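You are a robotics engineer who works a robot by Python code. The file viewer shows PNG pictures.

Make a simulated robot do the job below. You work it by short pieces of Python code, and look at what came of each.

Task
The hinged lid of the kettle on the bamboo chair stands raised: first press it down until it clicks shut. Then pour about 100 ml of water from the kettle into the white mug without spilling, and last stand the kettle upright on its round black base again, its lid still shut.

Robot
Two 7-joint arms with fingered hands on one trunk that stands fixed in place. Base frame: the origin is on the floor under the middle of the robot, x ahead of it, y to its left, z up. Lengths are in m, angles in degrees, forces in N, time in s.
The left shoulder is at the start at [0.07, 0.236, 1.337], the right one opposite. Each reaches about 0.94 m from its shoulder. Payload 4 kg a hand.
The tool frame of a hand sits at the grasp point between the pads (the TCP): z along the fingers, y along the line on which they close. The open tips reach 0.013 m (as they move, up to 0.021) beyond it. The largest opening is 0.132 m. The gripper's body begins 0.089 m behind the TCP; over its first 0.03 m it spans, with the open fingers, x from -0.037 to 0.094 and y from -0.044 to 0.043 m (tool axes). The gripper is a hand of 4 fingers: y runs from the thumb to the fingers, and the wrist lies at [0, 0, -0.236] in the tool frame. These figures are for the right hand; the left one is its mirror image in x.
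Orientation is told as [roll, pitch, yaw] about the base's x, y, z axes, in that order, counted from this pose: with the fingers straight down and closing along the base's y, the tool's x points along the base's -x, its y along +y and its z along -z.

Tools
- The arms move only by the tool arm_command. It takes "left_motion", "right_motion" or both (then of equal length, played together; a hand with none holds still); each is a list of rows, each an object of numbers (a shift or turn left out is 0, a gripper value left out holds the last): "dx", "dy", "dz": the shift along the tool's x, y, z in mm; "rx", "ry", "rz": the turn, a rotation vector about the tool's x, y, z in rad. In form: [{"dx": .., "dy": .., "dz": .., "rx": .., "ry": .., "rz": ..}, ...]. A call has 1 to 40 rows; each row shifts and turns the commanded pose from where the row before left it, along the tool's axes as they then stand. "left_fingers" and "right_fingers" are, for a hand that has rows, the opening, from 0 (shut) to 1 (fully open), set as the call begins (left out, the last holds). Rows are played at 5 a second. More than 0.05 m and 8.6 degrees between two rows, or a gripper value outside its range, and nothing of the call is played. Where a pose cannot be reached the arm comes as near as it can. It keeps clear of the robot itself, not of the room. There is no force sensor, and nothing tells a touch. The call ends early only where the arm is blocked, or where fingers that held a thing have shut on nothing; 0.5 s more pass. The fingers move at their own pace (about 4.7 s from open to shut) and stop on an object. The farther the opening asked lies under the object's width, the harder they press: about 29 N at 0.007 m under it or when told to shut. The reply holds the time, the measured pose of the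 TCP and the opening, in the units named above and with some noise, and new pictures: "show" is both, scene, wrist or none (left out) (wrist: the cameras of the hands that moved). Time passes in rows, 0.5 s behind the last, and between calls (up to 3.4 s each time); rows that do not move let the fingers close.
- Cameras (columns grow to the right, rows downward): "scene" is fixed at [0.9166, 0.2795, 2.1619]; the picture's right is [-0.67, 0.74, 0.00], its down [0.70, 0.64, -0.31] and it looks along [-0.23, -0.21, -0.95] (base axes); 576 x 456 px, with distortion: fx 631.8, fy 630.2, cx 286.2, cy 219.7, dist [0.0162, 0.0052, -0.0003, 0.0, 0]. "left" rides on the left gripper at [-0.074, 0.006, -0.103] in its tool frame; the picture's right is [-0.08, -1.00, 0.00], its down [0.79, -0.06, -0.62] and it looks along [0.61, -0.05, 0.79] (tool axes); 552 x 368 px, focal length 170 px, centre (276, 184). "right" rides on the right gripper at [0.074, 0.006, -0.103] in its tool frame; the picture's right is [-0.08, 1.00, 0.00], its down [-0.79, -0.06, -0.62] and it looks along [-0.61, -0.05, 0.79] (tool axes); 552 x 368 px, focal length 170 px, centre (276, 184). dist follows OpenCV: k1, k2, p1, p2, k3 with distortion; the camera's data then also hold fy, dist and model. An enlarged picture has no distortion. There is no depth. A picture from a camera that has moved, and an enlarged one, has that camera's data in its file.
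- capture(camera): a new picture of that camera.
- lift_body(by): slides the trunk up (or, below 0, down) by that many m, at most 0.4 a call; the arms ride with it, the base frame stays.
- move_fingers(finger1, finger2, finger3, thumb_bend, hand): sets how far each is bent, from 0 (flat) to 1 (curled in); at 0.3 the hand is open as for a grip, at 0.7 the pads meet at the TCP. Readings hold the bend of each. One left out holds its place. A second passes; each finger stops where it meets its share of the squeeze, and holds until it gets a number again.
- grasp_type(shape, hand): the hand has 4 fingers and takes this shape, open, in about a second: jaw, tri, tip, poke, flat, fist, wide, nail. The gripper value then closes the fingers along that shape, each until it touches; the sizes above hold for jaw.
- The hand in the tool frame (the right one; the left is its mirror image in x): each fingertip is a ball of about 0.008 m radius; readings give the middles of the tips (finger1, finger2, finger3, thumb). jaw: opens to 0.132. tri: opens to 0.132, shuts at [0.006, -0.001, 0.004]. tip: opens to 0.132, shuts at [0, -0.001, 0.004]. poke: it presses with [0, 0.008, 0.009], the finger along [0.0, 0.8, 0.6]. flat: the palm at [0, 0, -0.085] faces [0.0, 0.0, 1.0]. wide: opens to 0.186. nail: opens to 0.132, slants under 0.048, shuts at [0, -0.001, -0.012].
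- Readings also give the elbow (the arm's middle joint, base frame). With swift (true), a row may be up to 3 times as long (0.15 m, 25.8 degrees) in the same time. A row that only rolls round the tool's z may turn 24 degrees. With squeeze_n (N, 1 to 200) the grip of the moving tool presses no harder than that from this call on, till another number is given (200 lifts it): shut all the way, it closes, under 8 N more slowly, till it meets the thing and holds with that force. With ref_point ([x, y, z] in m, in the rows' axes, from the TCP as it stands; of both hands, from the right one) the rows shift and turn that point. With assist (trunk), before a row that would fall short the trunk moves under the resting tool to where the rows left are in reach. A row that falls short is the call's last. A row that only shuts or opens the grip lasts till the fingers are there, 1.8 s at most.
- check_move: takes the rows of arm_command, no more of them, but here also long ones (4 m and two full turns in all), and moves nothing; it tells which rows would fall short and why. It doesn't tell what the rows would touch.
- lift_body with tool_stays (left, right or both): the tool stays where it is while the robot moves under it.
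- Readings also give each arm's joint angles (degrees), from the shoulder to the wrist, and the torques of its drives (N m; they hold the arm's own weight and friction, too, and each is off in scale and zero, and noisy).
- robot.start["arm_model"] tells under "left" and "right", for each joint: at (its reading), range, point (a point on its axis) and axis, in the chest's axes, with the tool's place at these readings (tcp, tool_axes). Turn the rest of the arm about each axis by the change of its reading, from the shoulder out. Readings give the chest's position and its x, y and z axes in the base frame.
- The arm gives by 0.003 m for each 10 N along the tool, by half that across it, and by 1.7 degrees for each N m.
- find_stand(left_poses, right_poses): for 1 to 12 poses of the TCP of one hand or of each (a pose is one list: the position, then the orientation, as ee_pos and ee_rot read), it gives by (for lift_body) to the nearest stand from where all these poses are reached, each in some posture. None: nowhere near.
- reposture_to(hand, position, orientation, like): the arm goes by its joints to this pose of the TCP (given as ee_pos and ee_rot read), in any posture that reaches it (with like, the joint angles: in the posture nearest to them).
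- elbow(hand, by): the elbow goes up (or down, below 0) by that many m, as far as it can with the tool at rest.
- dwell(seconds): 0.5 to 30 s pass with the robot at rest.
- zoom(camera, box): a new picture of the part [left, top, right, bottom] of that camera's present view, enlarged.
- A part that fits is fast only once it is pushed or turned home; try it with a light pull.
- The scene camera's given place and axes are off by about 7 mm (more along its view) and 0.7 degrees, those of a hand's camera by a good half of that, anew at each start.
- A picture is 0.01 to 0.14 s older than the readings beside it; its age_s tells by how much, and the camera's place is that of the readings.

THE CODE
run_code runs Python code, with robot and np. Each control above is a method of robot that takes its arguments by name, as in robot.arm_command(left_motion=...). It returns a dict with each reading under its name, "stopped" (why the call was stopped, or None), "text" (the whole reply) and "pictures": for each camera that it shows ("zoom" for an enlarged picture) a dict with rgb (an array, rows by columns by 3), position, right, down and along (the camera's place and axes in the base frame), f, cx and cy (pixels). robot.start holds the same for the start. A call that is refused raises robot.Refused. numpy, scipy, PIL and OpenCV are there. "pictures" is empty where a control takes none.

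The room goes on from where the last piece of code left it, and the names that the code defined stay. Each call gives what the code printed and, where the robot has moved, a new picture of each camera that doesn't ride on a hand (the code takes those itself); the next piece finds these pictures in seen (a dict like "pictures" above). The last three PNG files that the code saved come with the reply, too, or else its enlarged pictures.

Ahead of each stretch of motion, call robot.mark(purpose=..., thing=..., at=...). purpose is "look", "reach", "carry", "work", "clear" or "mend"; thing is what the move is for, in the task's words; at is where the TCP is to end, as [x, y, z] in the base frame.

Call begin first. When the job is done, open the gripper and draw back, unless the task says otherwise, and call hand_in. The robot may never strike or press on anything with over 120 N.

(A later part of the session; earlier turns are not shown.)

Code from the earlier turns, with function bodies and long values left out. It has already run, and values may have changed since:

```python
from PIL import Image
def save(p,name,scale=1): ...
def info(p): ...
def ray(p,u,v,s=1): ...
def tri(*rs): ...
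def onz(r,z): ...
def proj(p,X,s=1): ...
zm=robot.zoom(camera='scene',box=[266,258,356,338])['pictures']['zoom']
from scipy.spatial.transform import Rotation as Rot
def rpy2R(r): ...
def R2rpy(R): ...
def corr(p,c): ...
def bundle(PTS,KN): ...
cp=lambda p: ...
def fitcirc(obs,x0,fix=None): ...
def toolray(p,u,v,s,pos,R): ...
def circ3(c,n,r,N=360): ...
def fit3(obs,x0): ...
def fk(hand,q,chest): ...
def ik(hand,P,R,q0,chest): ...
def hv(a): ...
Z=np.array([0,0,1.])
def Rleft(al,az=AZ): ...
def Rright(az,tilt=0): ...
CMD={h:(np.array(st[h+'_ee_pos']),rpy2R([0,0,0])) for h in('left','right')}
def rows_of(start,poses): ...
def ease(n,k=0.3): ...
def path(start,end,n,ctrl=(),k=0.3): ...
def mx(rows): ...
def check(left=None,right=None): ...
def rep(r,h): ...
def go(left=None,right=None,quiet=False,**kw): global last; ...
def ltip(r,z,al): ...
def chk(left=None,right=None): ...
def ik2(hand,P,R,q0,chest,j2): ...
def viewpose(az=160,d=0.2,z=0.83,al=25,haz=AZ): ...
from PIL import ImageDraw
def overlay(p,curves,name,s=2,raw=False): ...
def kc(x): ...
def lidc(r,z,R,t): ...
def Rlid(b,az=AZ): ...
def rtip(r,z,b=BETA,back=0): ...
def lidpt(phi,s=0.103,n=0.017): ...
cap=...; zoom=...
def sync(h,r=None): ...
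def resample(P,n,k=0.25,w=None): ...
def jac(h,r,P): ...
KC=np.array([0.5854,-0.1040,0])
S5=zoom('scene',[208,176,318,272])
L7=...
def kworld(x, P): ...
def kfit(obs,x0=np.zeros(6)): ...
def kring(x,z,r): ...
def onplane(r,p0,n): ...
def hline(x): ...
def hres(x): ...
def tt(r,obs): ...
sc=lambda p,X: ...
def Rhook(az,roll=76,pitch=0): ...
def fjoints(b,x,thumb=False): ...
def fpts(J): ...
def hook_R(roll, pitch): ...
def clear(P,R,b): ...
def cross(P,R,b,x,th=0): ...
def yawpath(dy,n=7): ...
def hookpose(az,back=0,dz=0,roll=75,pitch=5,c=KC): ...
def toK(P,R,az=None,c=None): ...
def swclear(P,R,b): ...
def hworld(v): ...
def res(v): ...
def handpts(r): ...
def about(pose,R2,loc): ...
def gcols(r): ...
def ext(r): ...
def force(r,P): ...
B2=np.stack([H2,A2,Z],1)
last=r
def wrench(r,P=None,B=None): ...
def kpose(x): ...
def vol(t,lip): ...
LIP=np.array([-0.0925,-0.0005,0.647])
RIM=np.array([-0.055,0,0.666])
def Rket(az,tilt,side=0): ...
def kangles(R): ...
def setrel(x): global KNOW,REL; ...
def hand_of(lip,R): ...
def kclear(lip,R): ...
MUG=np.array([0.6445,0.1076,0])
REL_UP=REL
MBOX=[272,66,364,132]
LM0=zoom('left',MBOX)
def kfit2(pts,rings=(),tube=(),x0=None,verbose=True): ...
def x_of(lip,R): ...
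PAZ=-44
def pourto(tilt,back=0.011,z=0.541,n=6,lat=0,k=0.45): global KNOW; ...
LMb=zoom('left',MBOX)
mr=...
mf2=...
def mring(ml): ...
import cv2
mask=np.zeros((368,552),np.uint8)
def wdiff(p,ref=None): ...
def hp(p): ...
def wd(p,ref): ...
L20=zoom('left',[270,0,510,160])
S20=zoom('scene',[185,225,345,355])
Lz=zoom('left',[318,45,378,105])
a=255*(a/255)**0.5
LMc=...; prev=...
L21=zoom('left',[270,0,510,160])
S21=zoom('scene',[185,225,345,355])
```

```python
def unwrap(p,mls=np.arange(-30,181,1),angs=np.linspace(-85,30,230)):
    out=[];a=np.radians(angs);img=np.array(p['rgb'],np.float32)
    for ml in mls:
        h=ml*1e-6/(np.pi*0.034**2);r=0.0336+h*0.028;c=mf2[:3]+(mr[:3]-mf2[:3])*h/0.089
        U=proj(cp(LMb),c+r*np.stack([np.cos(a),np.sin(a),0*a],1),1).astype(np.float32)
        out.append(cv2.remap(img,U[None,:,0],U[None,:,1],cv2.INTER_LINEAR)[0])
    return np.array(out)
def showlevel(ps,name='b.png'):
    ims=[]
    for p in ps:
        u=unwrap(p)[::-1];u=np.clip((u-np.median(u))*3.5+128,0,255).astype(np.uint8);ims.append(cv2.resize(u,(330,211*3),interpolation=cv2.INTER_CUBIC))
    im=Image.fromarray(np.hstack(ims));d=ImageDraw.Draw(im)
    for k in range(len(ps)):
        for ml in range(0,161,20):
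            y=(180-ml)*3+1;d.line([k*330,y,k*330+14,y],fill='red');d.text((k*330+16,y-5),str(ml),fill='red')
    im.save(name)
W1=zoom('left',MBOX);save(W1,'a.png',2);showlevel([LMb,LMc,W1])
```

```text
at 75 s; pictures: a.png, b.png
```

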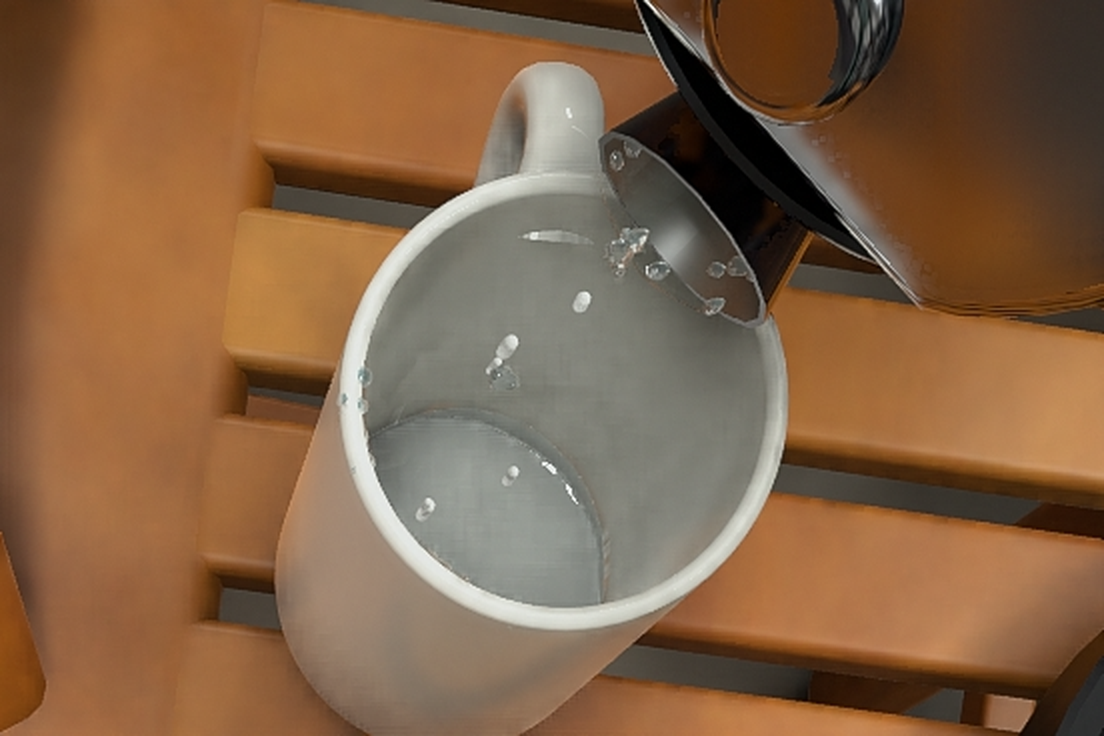

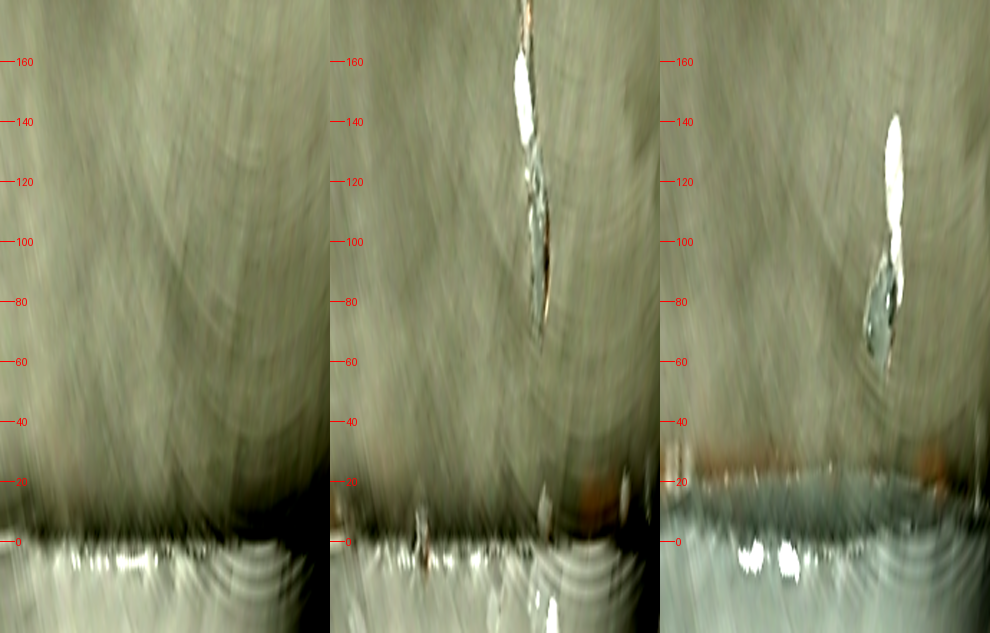

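```python
r=pourto(77.7,back=0.019,z=0.535,lat=0.005,n=4)
Ws=[zoom('left',MBOX) for _ in range(3)]
save(Ws[0],'a.png',2);showlevel(Ws);save(Ws[-1],'c.png',2)
```

```text
clear [ 17.  34. 122.  82.] every row is in reach
right t 80.1 pos [0.7782 0.0237 0.7136] err mm [-0.4 -1.6  0.2] rot err [-0.02 -0.19  0.14] gap 0.1001 bend [0.54, 0.0, 0.61, 0.35]
  q [26.4, -0.3, -17.9, 59.8, -17.8, 14.7, 97.5] tau [27.06, -7.79, 1.85, 15.34, 0.46, 5.44, -0.04] chest [0.004, 0.0001, 1.0469] stopped None
[[0.0227, 0.0339, 0.0059], [-0.0002, 0.1043, -0.0129], [-0.0228, 0.0226, 0.0035], [-0.0004, -0.0783, -0.0015]]
at 82 s; pictures: scene, a.png, b.png, c.png
```

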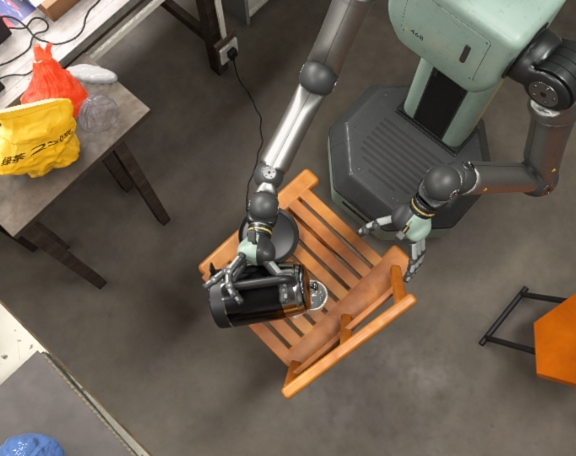

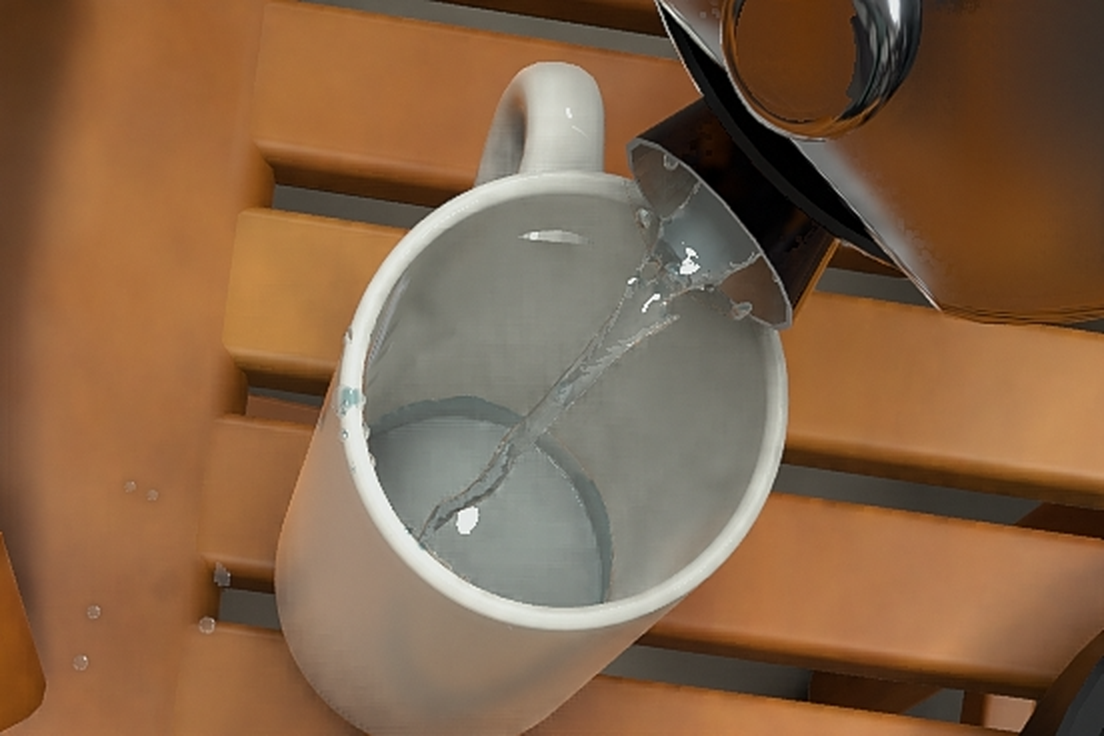

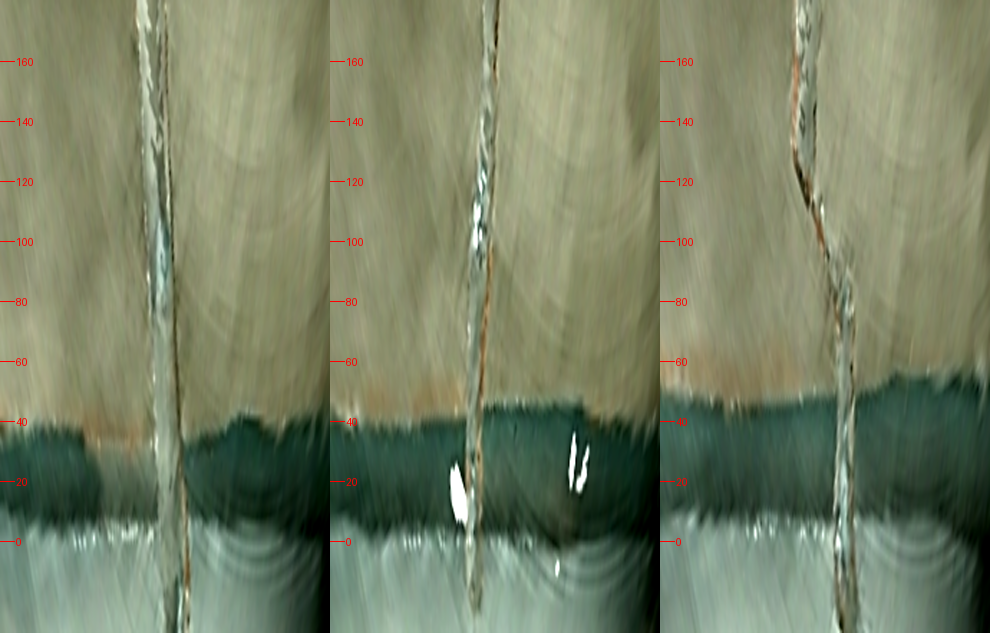

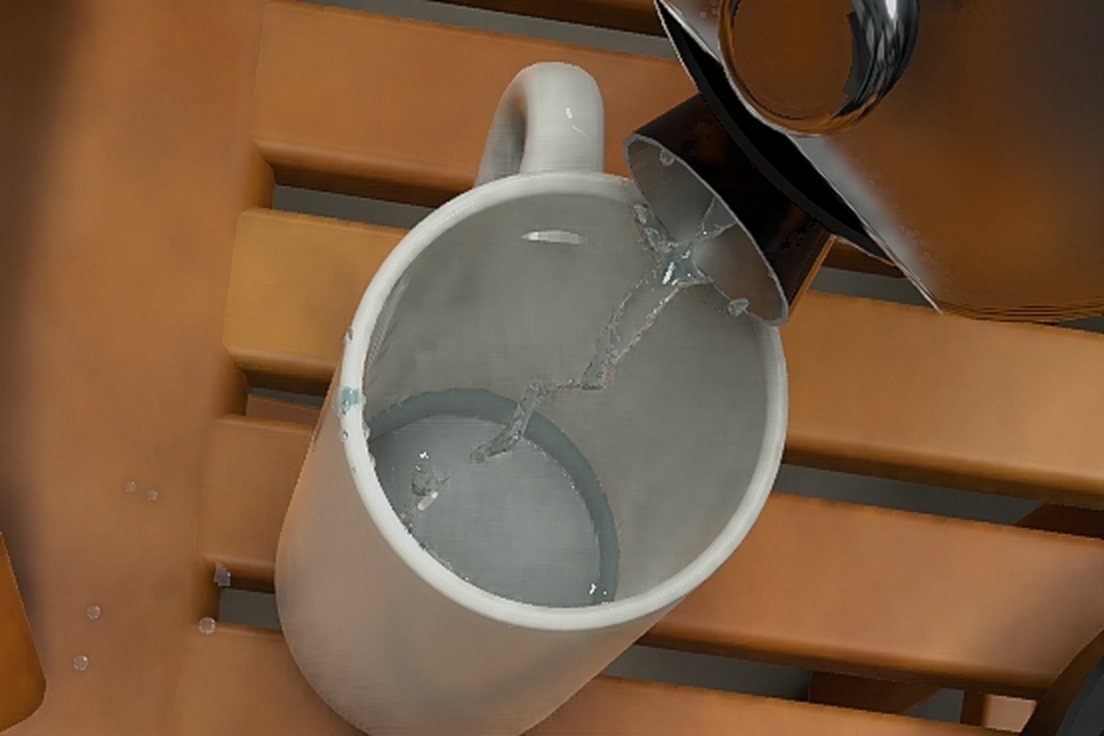

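```python
from scipy.ndimage import gaussian_filter
def level(p):
    u=unwrap(p);s_=(u[...,2]-u[...,0])-0.35*u[...,0];d=gaussian_filter(s_,(2.5,2),order=(1,0))[45:200]
    return float(np.median(d.argmin(0))+15)
tst=[level(p) for p in Ws];print(tst)
good=abs(tst[0]-37)<6 and abs(tst[2]-50)<6
def kmove(kp,quiet=True):
    global KNOW
    ps=[hand_of(*k_) for k_ in kp];robot.mark(purpose='work',thing='the kettle',at=ps[-1][0].tolist())
    r=go(right=ps,quiet=quiet);KNOW=kp[-1];return r
def kp_(tilt,back,z,lat=0.004): return (MUG+hv(PAZ)*back+hv(PAZ+90)*lat+Z*z,Rket(PAZ,tilt))
W2=[zoom('left',MBOX)];lv=[level(W2[0])]
Tn=77.7
if good and lv[0]<92:
    Tn=77.7+float(np.clip((112-lv[0])/30,0.6,1.8))
    kmove(path(KNOW,kp_(Tn,0.020,0.532),3,k=0.45))
    for i in range(14):
        W2.append(zoom('left',MBOX));lv.append(level(W2[-1]))
        rate=max(0,(lv[-1]-lv[max(1,len(lv)-3)])/max(1,len(lv)-1-max(1,len(lv)-3))) if len(lv)>2 else 5
        if lv[-1]+2.0*rate>=99:break
r=kmove([kp_(Tn-d,0.020-0.0004*d,0.532+0.0009*d) for d in (1.2,3.4,6,8.4,10.2,11.4,12)],quiet=False)
print(Tn,lv)
W3=zoom('left',MBOX);print(level(W3))
save(W2[-1],'a.png',2);showlevel([W2[0],W2[-1],W3]);save(W3,'c.png',2)
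```

```text
[37.0, 41.0, 49.0]
right t 90.8 pos [0.7984 0.004  0.6938] err mm [ 0.9 -1.7  1. ] rot err [ 0.25  0.12 -0.09] gap 0.1001 bend [0.54, 0.0, 0.61, 0.35]
  q [29.5, -1.0, -14.0, 52.4, -21.3, 16.0, 104.6] tau [28.64, -6.35, 1.84, 14.4, 0.12, 5.28, -0.03] chest [0.0041, 0.0001, 1.0469] stopped None
78.88333333333334 [76.5, 83.0, 92.0]
97.0
at 92 s; pictures: scene, a.png, b.png, c.png
```

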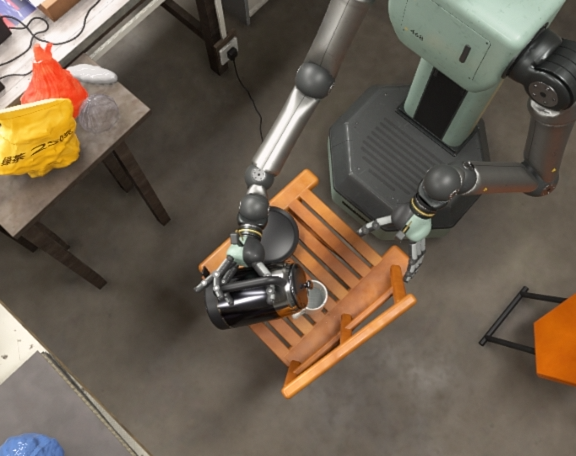

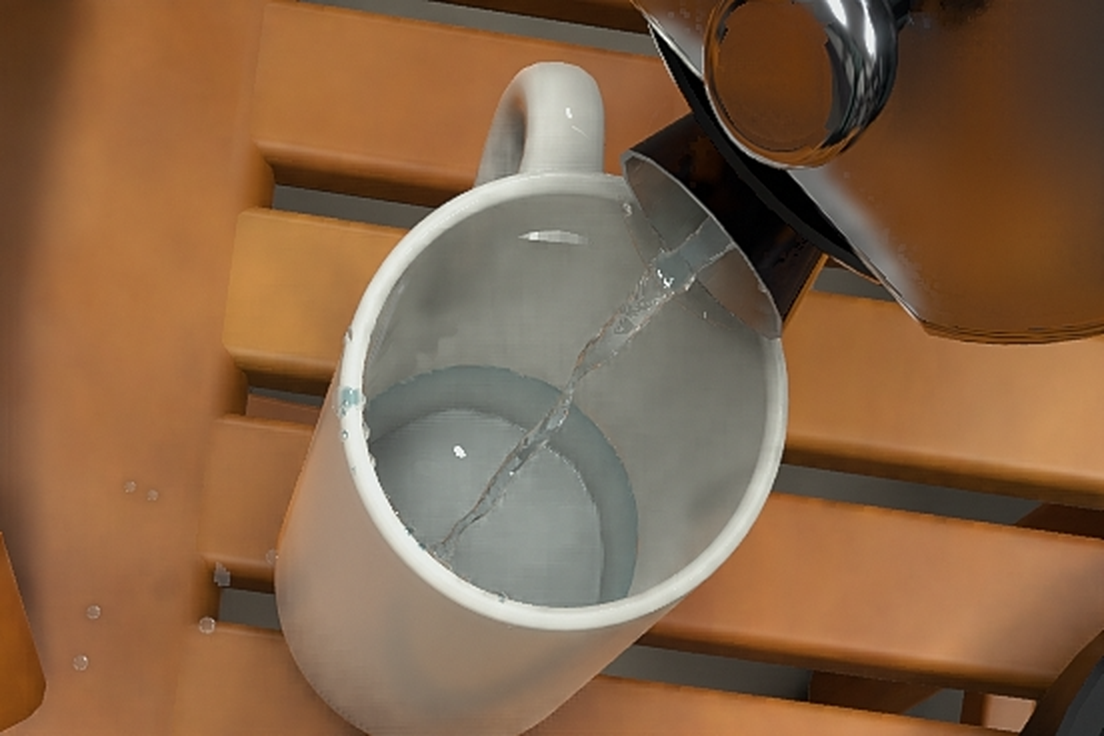

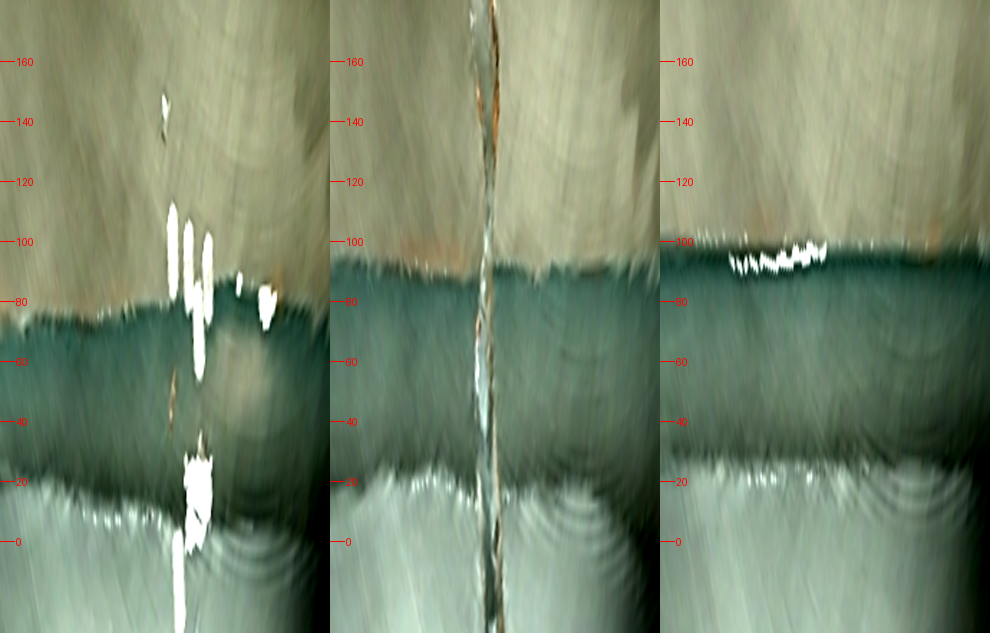

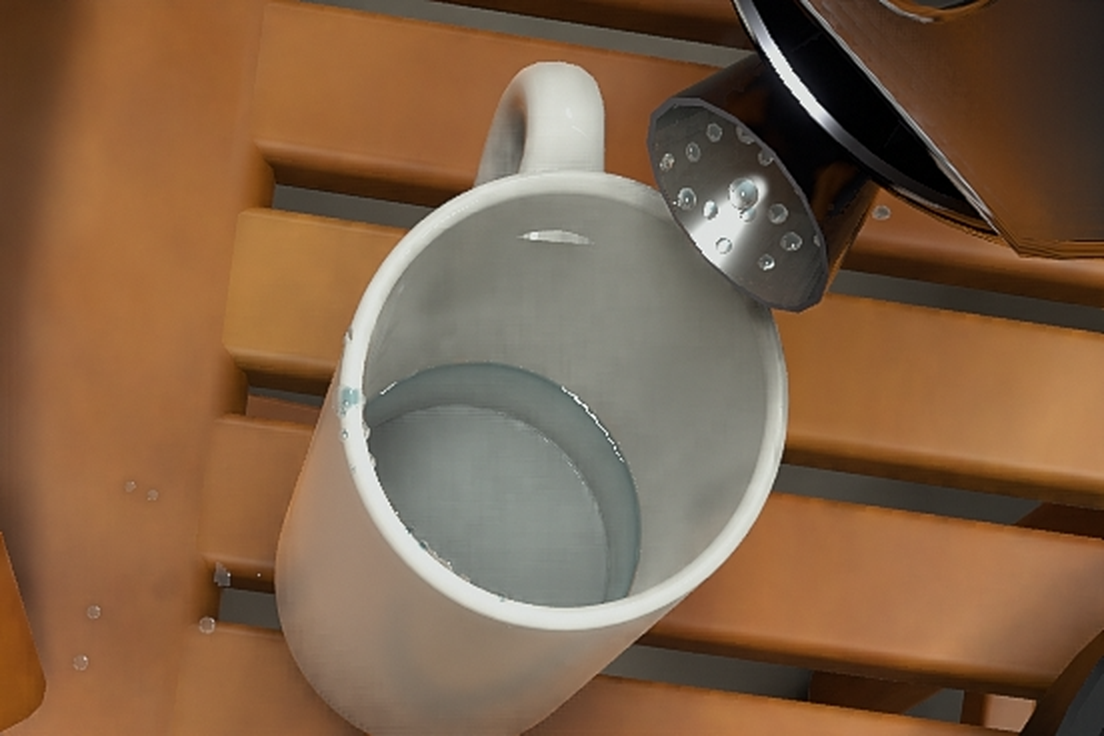

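```python
W4=zoom('left',MBOX);print(level(W4))
SM=zoom('scene',[266,258,356,338])
def sring(ml):
    h=ml*1e-6/(np.pi*0.034**2);a=np.radians(np.linspace(100,260,30));return sf[:3]+Z*h+(0.0336+h*0.028)*np.stack([np.cos(a),np.sin(a),0*a],1)
sf,e=fitcirc([(zm,[(578,349),(716,480),(443,470),(490,380),(670,385)])],[0.644,0.107,0.4287,0.0336],{2:0.4287,3:0.0336})
overlay(SM,[sring(0),sring(100),sring(200)],'a.png')
S22=zoom('scene',[185,225,345,355]);save(S22,'b.png',2)
def hand_rel(k,rel): return (k[0]+k[1]@rel[0],k[1]@rel[1])
Rup=Rket(-42,0.5)
hover=(KC+Z*(0.438+0.022)+Rup@(LIP-[0,0,0.438]),Rup)
n=26;S=ease(n,0.4);kp=[];ps=[]
rv=Rot.from_matrix(KNOW[1].T@hover[1]).as_rotvec();rr=Rot.from_matrix(REL[1].T@REL_UP[1]).as_rotvec()
for (P,_),s_ in zip(path(KNOW,hover,n,ctrl=[KNOW[0]+Z*0.085+np.array([0,-0.01,0]),hover[0]+Z*0.04],k=0.4),S):
    u=1-(1-s_)**1.4;kp.append((P,KNOW[1]@Rot.from_rotvec(rv*u).as_matrix()))
    ps.append(hand_rel(kp[-1],(REL[0]*(1-u)+REL_UP[0]*u,REL[1]@Rot.from_rotvec(rr*u).as_matrix())))
for k,p in list(zip(kp,ps))[::2]+[(kp[-1],ps[-1])]:print(k[0],p[0],kclear(*k))
c=chk(right=ps);print(c,mx(rows_of(CMD['right'],ps)))
```

```text
97.0
[0.6582 0.0998 0.5438] [0.7982 0.0049 0.6927] [ 26.  36. 106.  56.]
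[0.6577 0.0984 0.552 ] [ 0.8031 -0.0012  0.6919] [ 34.  41. 105.  53.]
[0.6544 0.0938 0.5675] [ 0.8089 -0.0135  0.6896] [49. 49. 99. 50.]
[0.6456 0.0838 0.5882] [ 0.8104 -0.0319  0.685 ] [63. 60. 86. 48.]
[0.6302 0.0679 0.6114] [ 0.8035 -0.0546  0.6777] [71. 70. 62. 46.]
[0.6095 0.0476 0.6336] [ 0.7881 -0.0785  0.6682] [77. 81. 37. 47.]
[0.5866 0.0256 0.6524] [ 0.767  -0.1009  0.6569] [82. 94. 28. 49.]
[0.5637 0.0039 0.6667] [ 0.7431 -0.1204  0.6438] [ 88. 108.  30.  52.]
[ 0.543  -0.0153  0.6758] [ 0.7194 -0.1359  0.629 ] [ 95. 123.  30.  52.]
[ 0.5276 -0.0297  0.6788] [ 0.7001 -0.1458  0.6132] [102. 136.  28.  50.]
[ 0.5188 -0.0377  0.6766] [ 0.688  -0.1502  0.5985] [106. 144.  24.  46.]
[ 0.5155 -0.0408  0.6721] [ 0.6827 -0.1511  0.5875] [107. 147.  18.  40.]
[ 0.515  -0.0413  0.6687] [ 0.6814 -0.1509  0.5821] [107. 147.  15.  37.]
[ 0.515  -0.0413  0.6682] [ 0.6814 -0.1508  0.5815] [107. 147.  14.  36.]
every row is in reach (np.float64(16.823864759479644), np.float64(4.457763893859581))
at 92 s; pictures: scene, a.png, b.png
```

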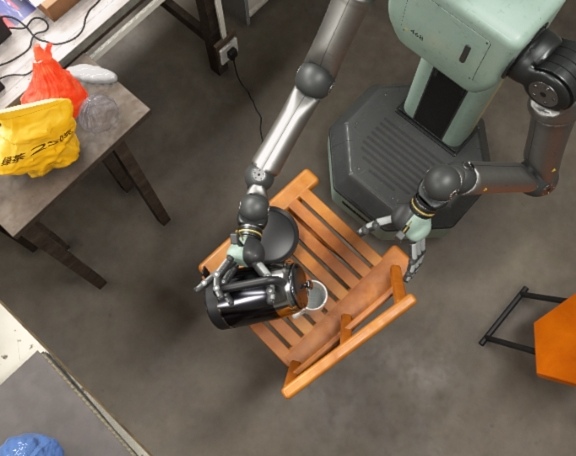

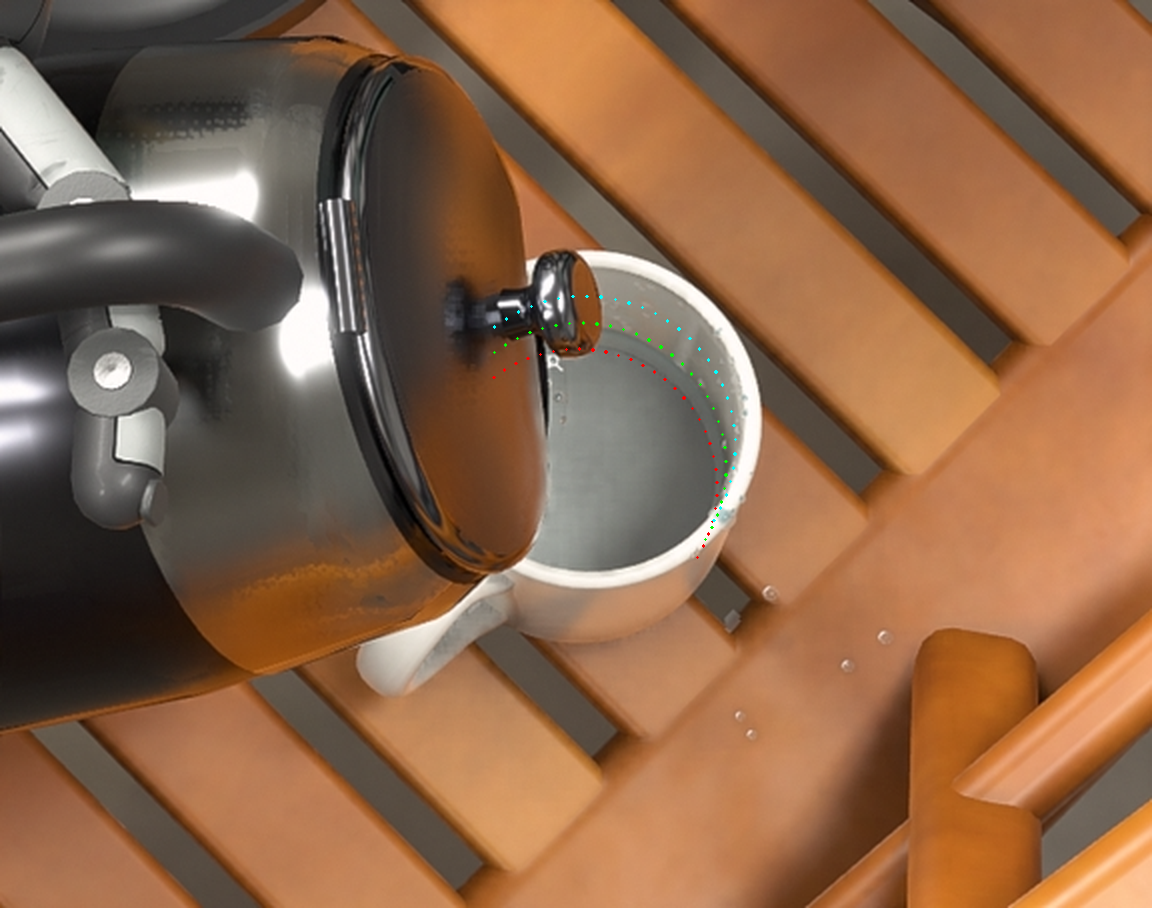

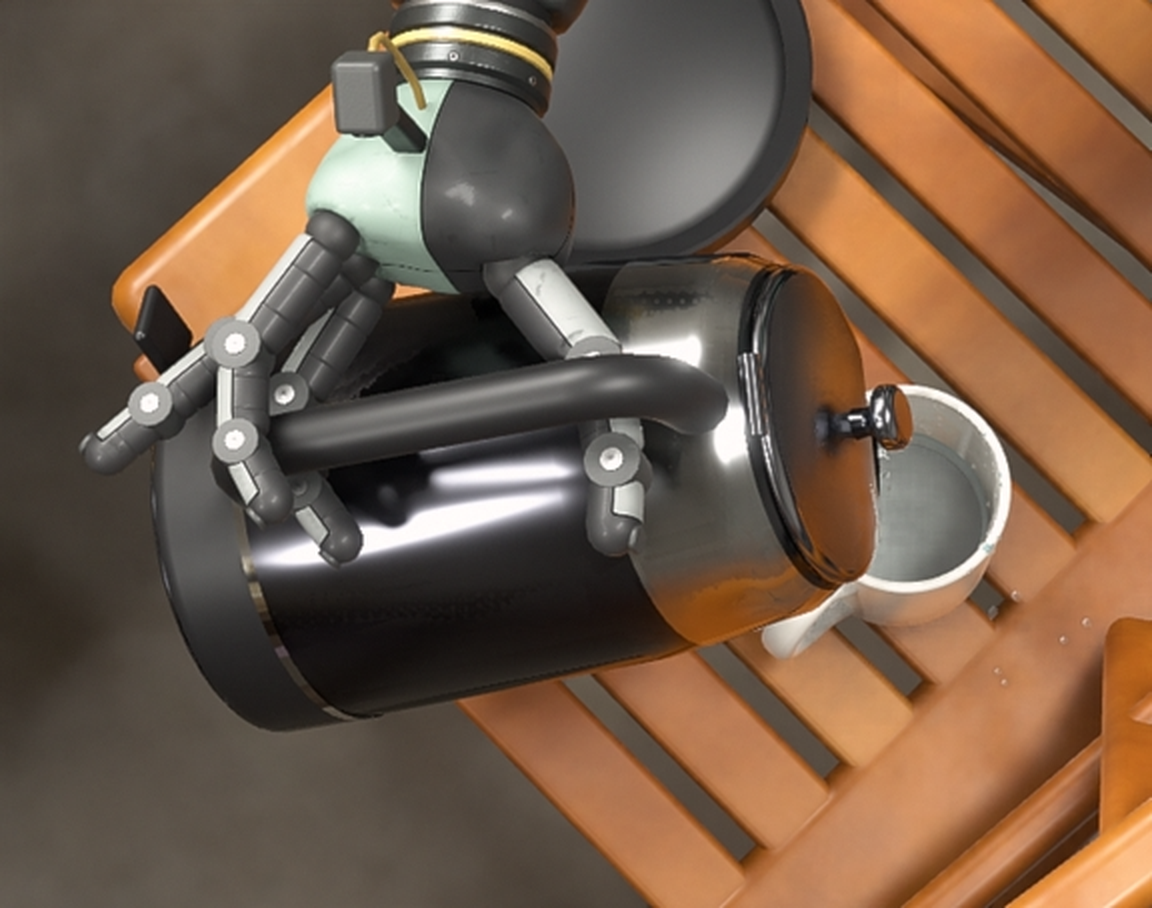

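```python
robot.mark(purpose='carry',thing='the kettle',at=ps[-1][0].tolist())
r=go(right=ps);print(r['right_fingertips'])
R23=cap('right');save(R23,'a.png',2)
S23=zoom('scene',[200,170,310,270]);save(S23,'b.png',2)
L23=zoom('left',[345,40,552,230]);save(L23,'c.png',2)
```

```text
right t 98.3 pos [ 0.6795 -0.1522  0.5824] err mm [-1.9 -1.4  0.9] rot err [-0.07  0.19 -0.31] gap 0.0854 bend [0.54, 0.0, 0.52, 0.37]
  q [15.2, 7.7, 11.8, 59.0, -55.0, 6.3, 160.3] tau [21.01, 3.43, 1.0, 10.97, -1.56, 5.0, 0.86] chest [0.0042, -0.0005, 1.0467] stopped None
[[0.0234, 0.0355, 0.0037], [-0.0002, 0.1043, -0.0129], [-0.0233, 0.0374, 0.0047], [0.0, -0.0623, 0.0039]]
at 98 s; pictures: scene, a.png, b.png, c.png
```

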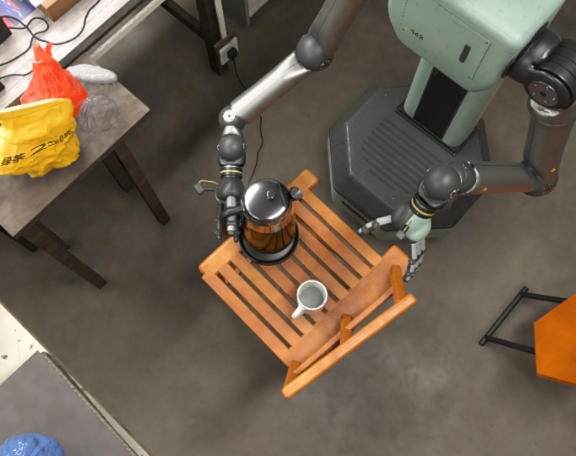

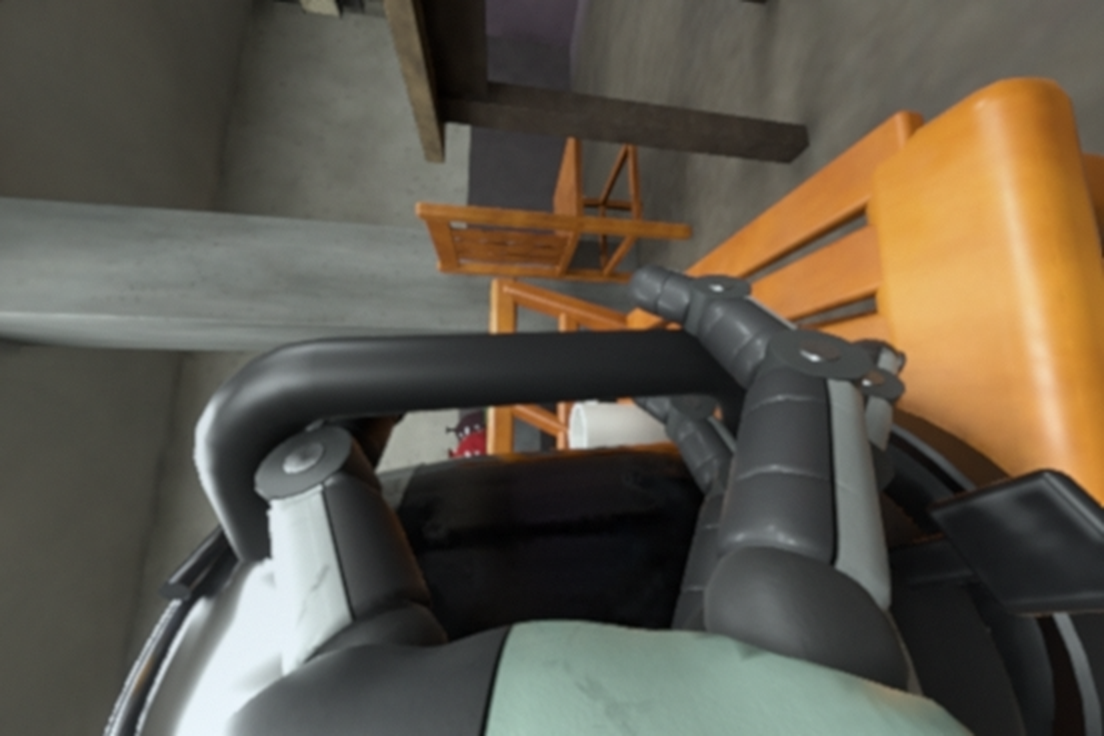

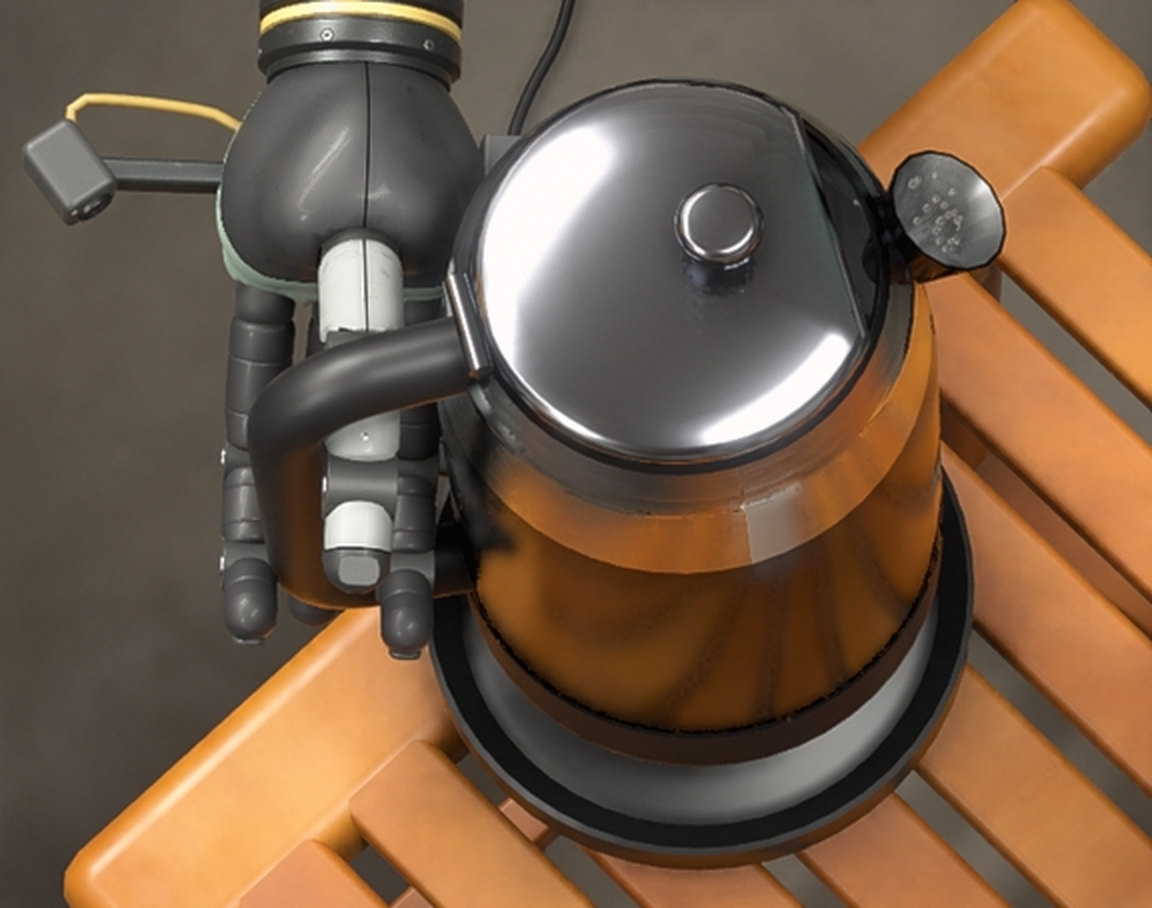

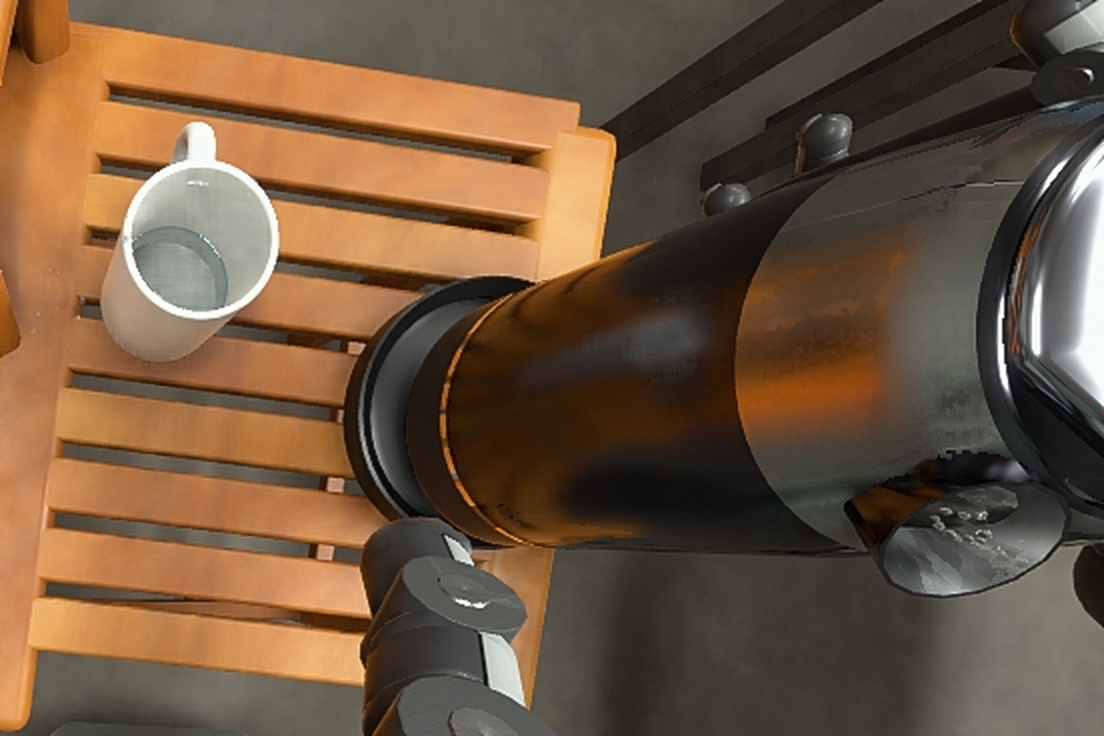

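```python
x23=kfit2([('knob',S23,719,221),('hingeN',S23,455,276),('hingeF',S23,481,372),('spout',S23,948,211),('spout',L23,974,540),('cutF',S23,864,338),('cutN',S23,799,116)],
 rings=[(0.471,0.073,S23,[(700,733),(600,716),(520,668),(480,605),(800,716),(890,650),(935,570)]),(0.614,0.0696,S23,[(700,574),(600,555),(520,505),(800,555),(890,480),(935,390)]),
 (0.471,0.073,L23,[(445,420),(455,360),(485,315),(452,475),(480,520),(520,543)]),(0.614,0.0696,L23,[(735,370),(752,280),(800,205),(748,445),(790,510),(830,543)])],
 tube=[(R23,[(400,335),(550,332),(680,330),(400,411),(550,402),(680,396),(195,445),(222,525)]),(S23,[(250,430),(265,530),(400,329),(400,409),(325,480)])],x0=x_of(*hover),verbose=False)
o,R=kpose(x23);print('axis',np.degrees(B2.T@R[:,2]),'az',np.degrees(np.arctan2(R[1,0],R[0,0])),'bottom',B2.T@(kworld(x23,[0,0,0.438])[0]-KC))
# same measure for the kettle as it first stood (reference)
x0r=kfit2([('knob',S5,648,272),('hingeN',S5,382,357),('hingeF',S5,418,452),('spout',S5,876,228),('spout',L7,838,602),('cutF',S5,808,376),('cutN',S5,712,150)],
 rings=[(0.471,0.073,S5,[(640,765),(520,745),(430,680),(760,725),(850,630)]),(0.614,0.0696,S5,[(640,628),(520,608),(430,555),(760,585),(850,480),(874,390)]),(0.471,0.073,L7,[(326,490),(335,440),(360,398),(335,550),(375,605)]),(0.614,0.0696,L7,[(586,420),(600,335),(640,268),(598,495),(640,565),(700,603)])],x0=np.zeros(6),verbose=False)
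o0,R0r=kpose(x0r);print('ref axis',np.degrees(B2.T@R0r[:,2]),'bottom',B2.T@(kworld(x0r,[0,0,0.438])[0]-KC))
PR=np.array(last['right_ee_pos']);RR=rpy2R(last['right_ee_rot'])
Pk,Rk_=R.T@(PR-o),R.T@RR;print(Pk,Rk_);bn=[0.54,0,0.52,0.39]
print(clear(Pk-[0,-0.0024,0],Rk_,bn).round(1),swclear(Pk,Rk_,bn))
for i,(x,th) in enumerate(((0.023,0),(0,0),(-0.023,0),(0,1))):print((fjoints(bn[i],x,th)@Rk_.T+Pk).round(3).tolist())
overlay(L23,[kring(x23,0.471,0.073),kring(x23,0.438,0.073),kring(x23,0.614,0.0696)],'a.png')
```

```text
axis [ 0.1749 -2.5263 57.2398] az -31.663149061625827 bottom [-0.0014 -0.0103  0.4564]
ref axis [-0.4288  0.6085 57.2909] bottom [ 0.0013 -0.0023  0.4365]
[0.1108 0.0233 0.5621] [[ 0.9456  0.1313  0.2977]
 [-0.271  -0.189   0.9439]
 [ 0.1802 -0.9732 -0.1431]]
[-4.3 48.5 12.  29.9  6.3  3.3  1.3 10.8] 14.80030924768076
[[0.11, -0.076, 0.546], [0.125, -0.035, 0.528], [0.135, -0.002, 0.526], [0.14, 0.02, 0.532]]
[[0.088, -0.07, 0.542], [0.102, -0.047, 0.503], [0.113, -0.027, 0.477], [0.12, -0.009, 0.463]]
[[0.066, -0.064, 0.538], [0.082, -0.023, 0.518], [0.091, 0.01, 0.515], [0.097, 0.032, 0.52]]
[[0.079, -0.057, 0.608], [0.089, -0.012, 0.622], [0.098, 0.02, 0.623], [0.106, 0.043, 0.619]]
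at 98 s; pictures: a.png
```

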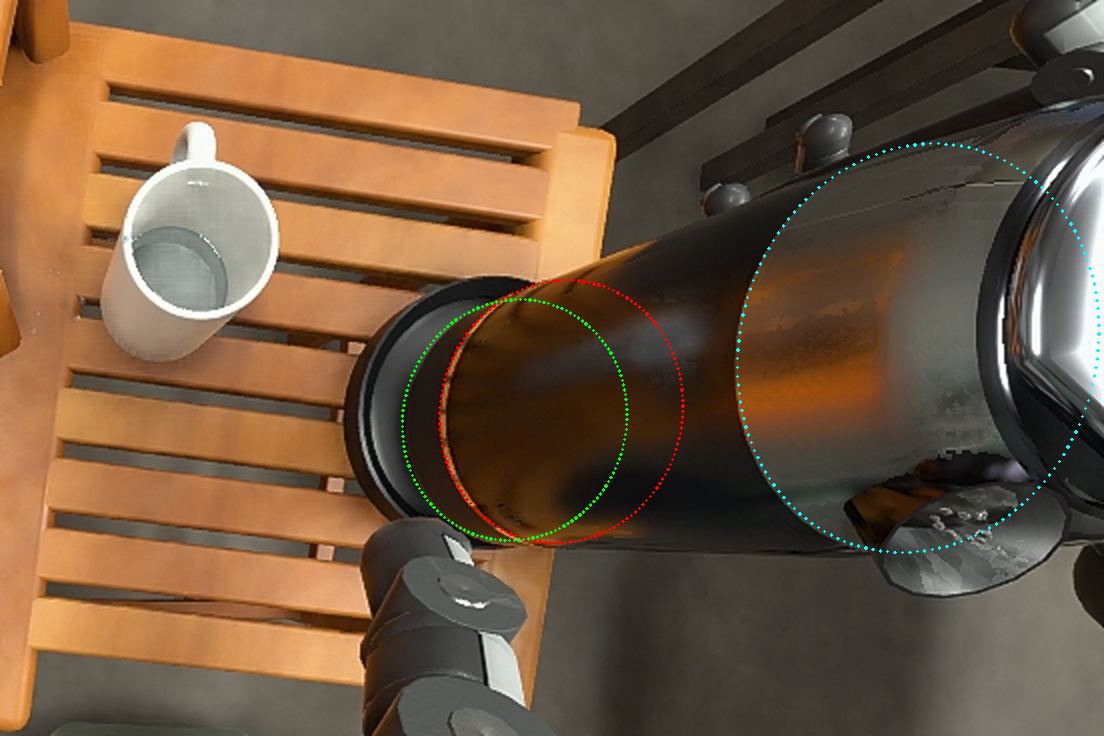

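```python
setrel(x23)
Rt=Rot.from_euler('z',-11,degrees=True).as_matrix()@R0r;bt_=kworld(x0r,[0,0,0.438])[0]
bnow=kworld(x23,[0,0,0.438])[0];rv=Rot.from_matrix(KNOW[1].T@Rt).as_rotvec()
ps=[]
for s_ in ease(11,0.45):
    u=min(1,s_/0.7);u=u*u*(3-2*u)*0.5+u*0.5;Rr=KNOW[1]@Rot.from_rotvec(rv*u).as_matrix()
    b=bnow+(bt_-Z*0.0015-bnow)*np.array([u,u,s_**1.4]);ps.append(hand_of(b+Rr@(LIP-[0,0,0.438]),Rr))
c=chk(right=ps);print(c,ps[-1][0])
if 'short' not in c:
    robot.mark(purpose='carry',thing='the kettle',at=ps[-1][0].tolist())
    r=go(right=ps);print(r['right_fingertips'],ext(r))
    R24=cap('right');save(R24,'a.png',2)
    S24=zoom('scene',[208,176,318,272]);save(S24,'b.png',2)
    L24=zoom('left',[345,95,445,190]);save(L24,'c.png',2)
```

```text
every row is in reach [ 0.6905 -0.1502  0.5581]
right t 101.0 pos [ 0.6899 -0.1518  0.5597] err mm [-0.6 -1.6  1.6] rot err [-0.12 -0.04  0.4 ] gap 0.0859 bend [0.56, 0.0, 0.55, 0.39]
  q [14.6, 5.4, 11.9, 58.9, -49.2, 3.0, 159.2] tau [18.48, 0.1, -0.39, 9.98, -1.71, 3.52, 0.73] chest [0.0038, -0.0005, 1.0467] stopped None
[[0.0226, 0.0319, 0.0044], [-0.0002, 0.1043, -0.0129], [-0.0229, 0.033, 0.0057], [0.0008, -0.0659, 0.0027]] [ 4.2896 -4.6347 -0.0252  2.3497 -1.2253  1.9814  0.6858]
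at 101 s; pictures: scene, a.png, b.png, c.png
```

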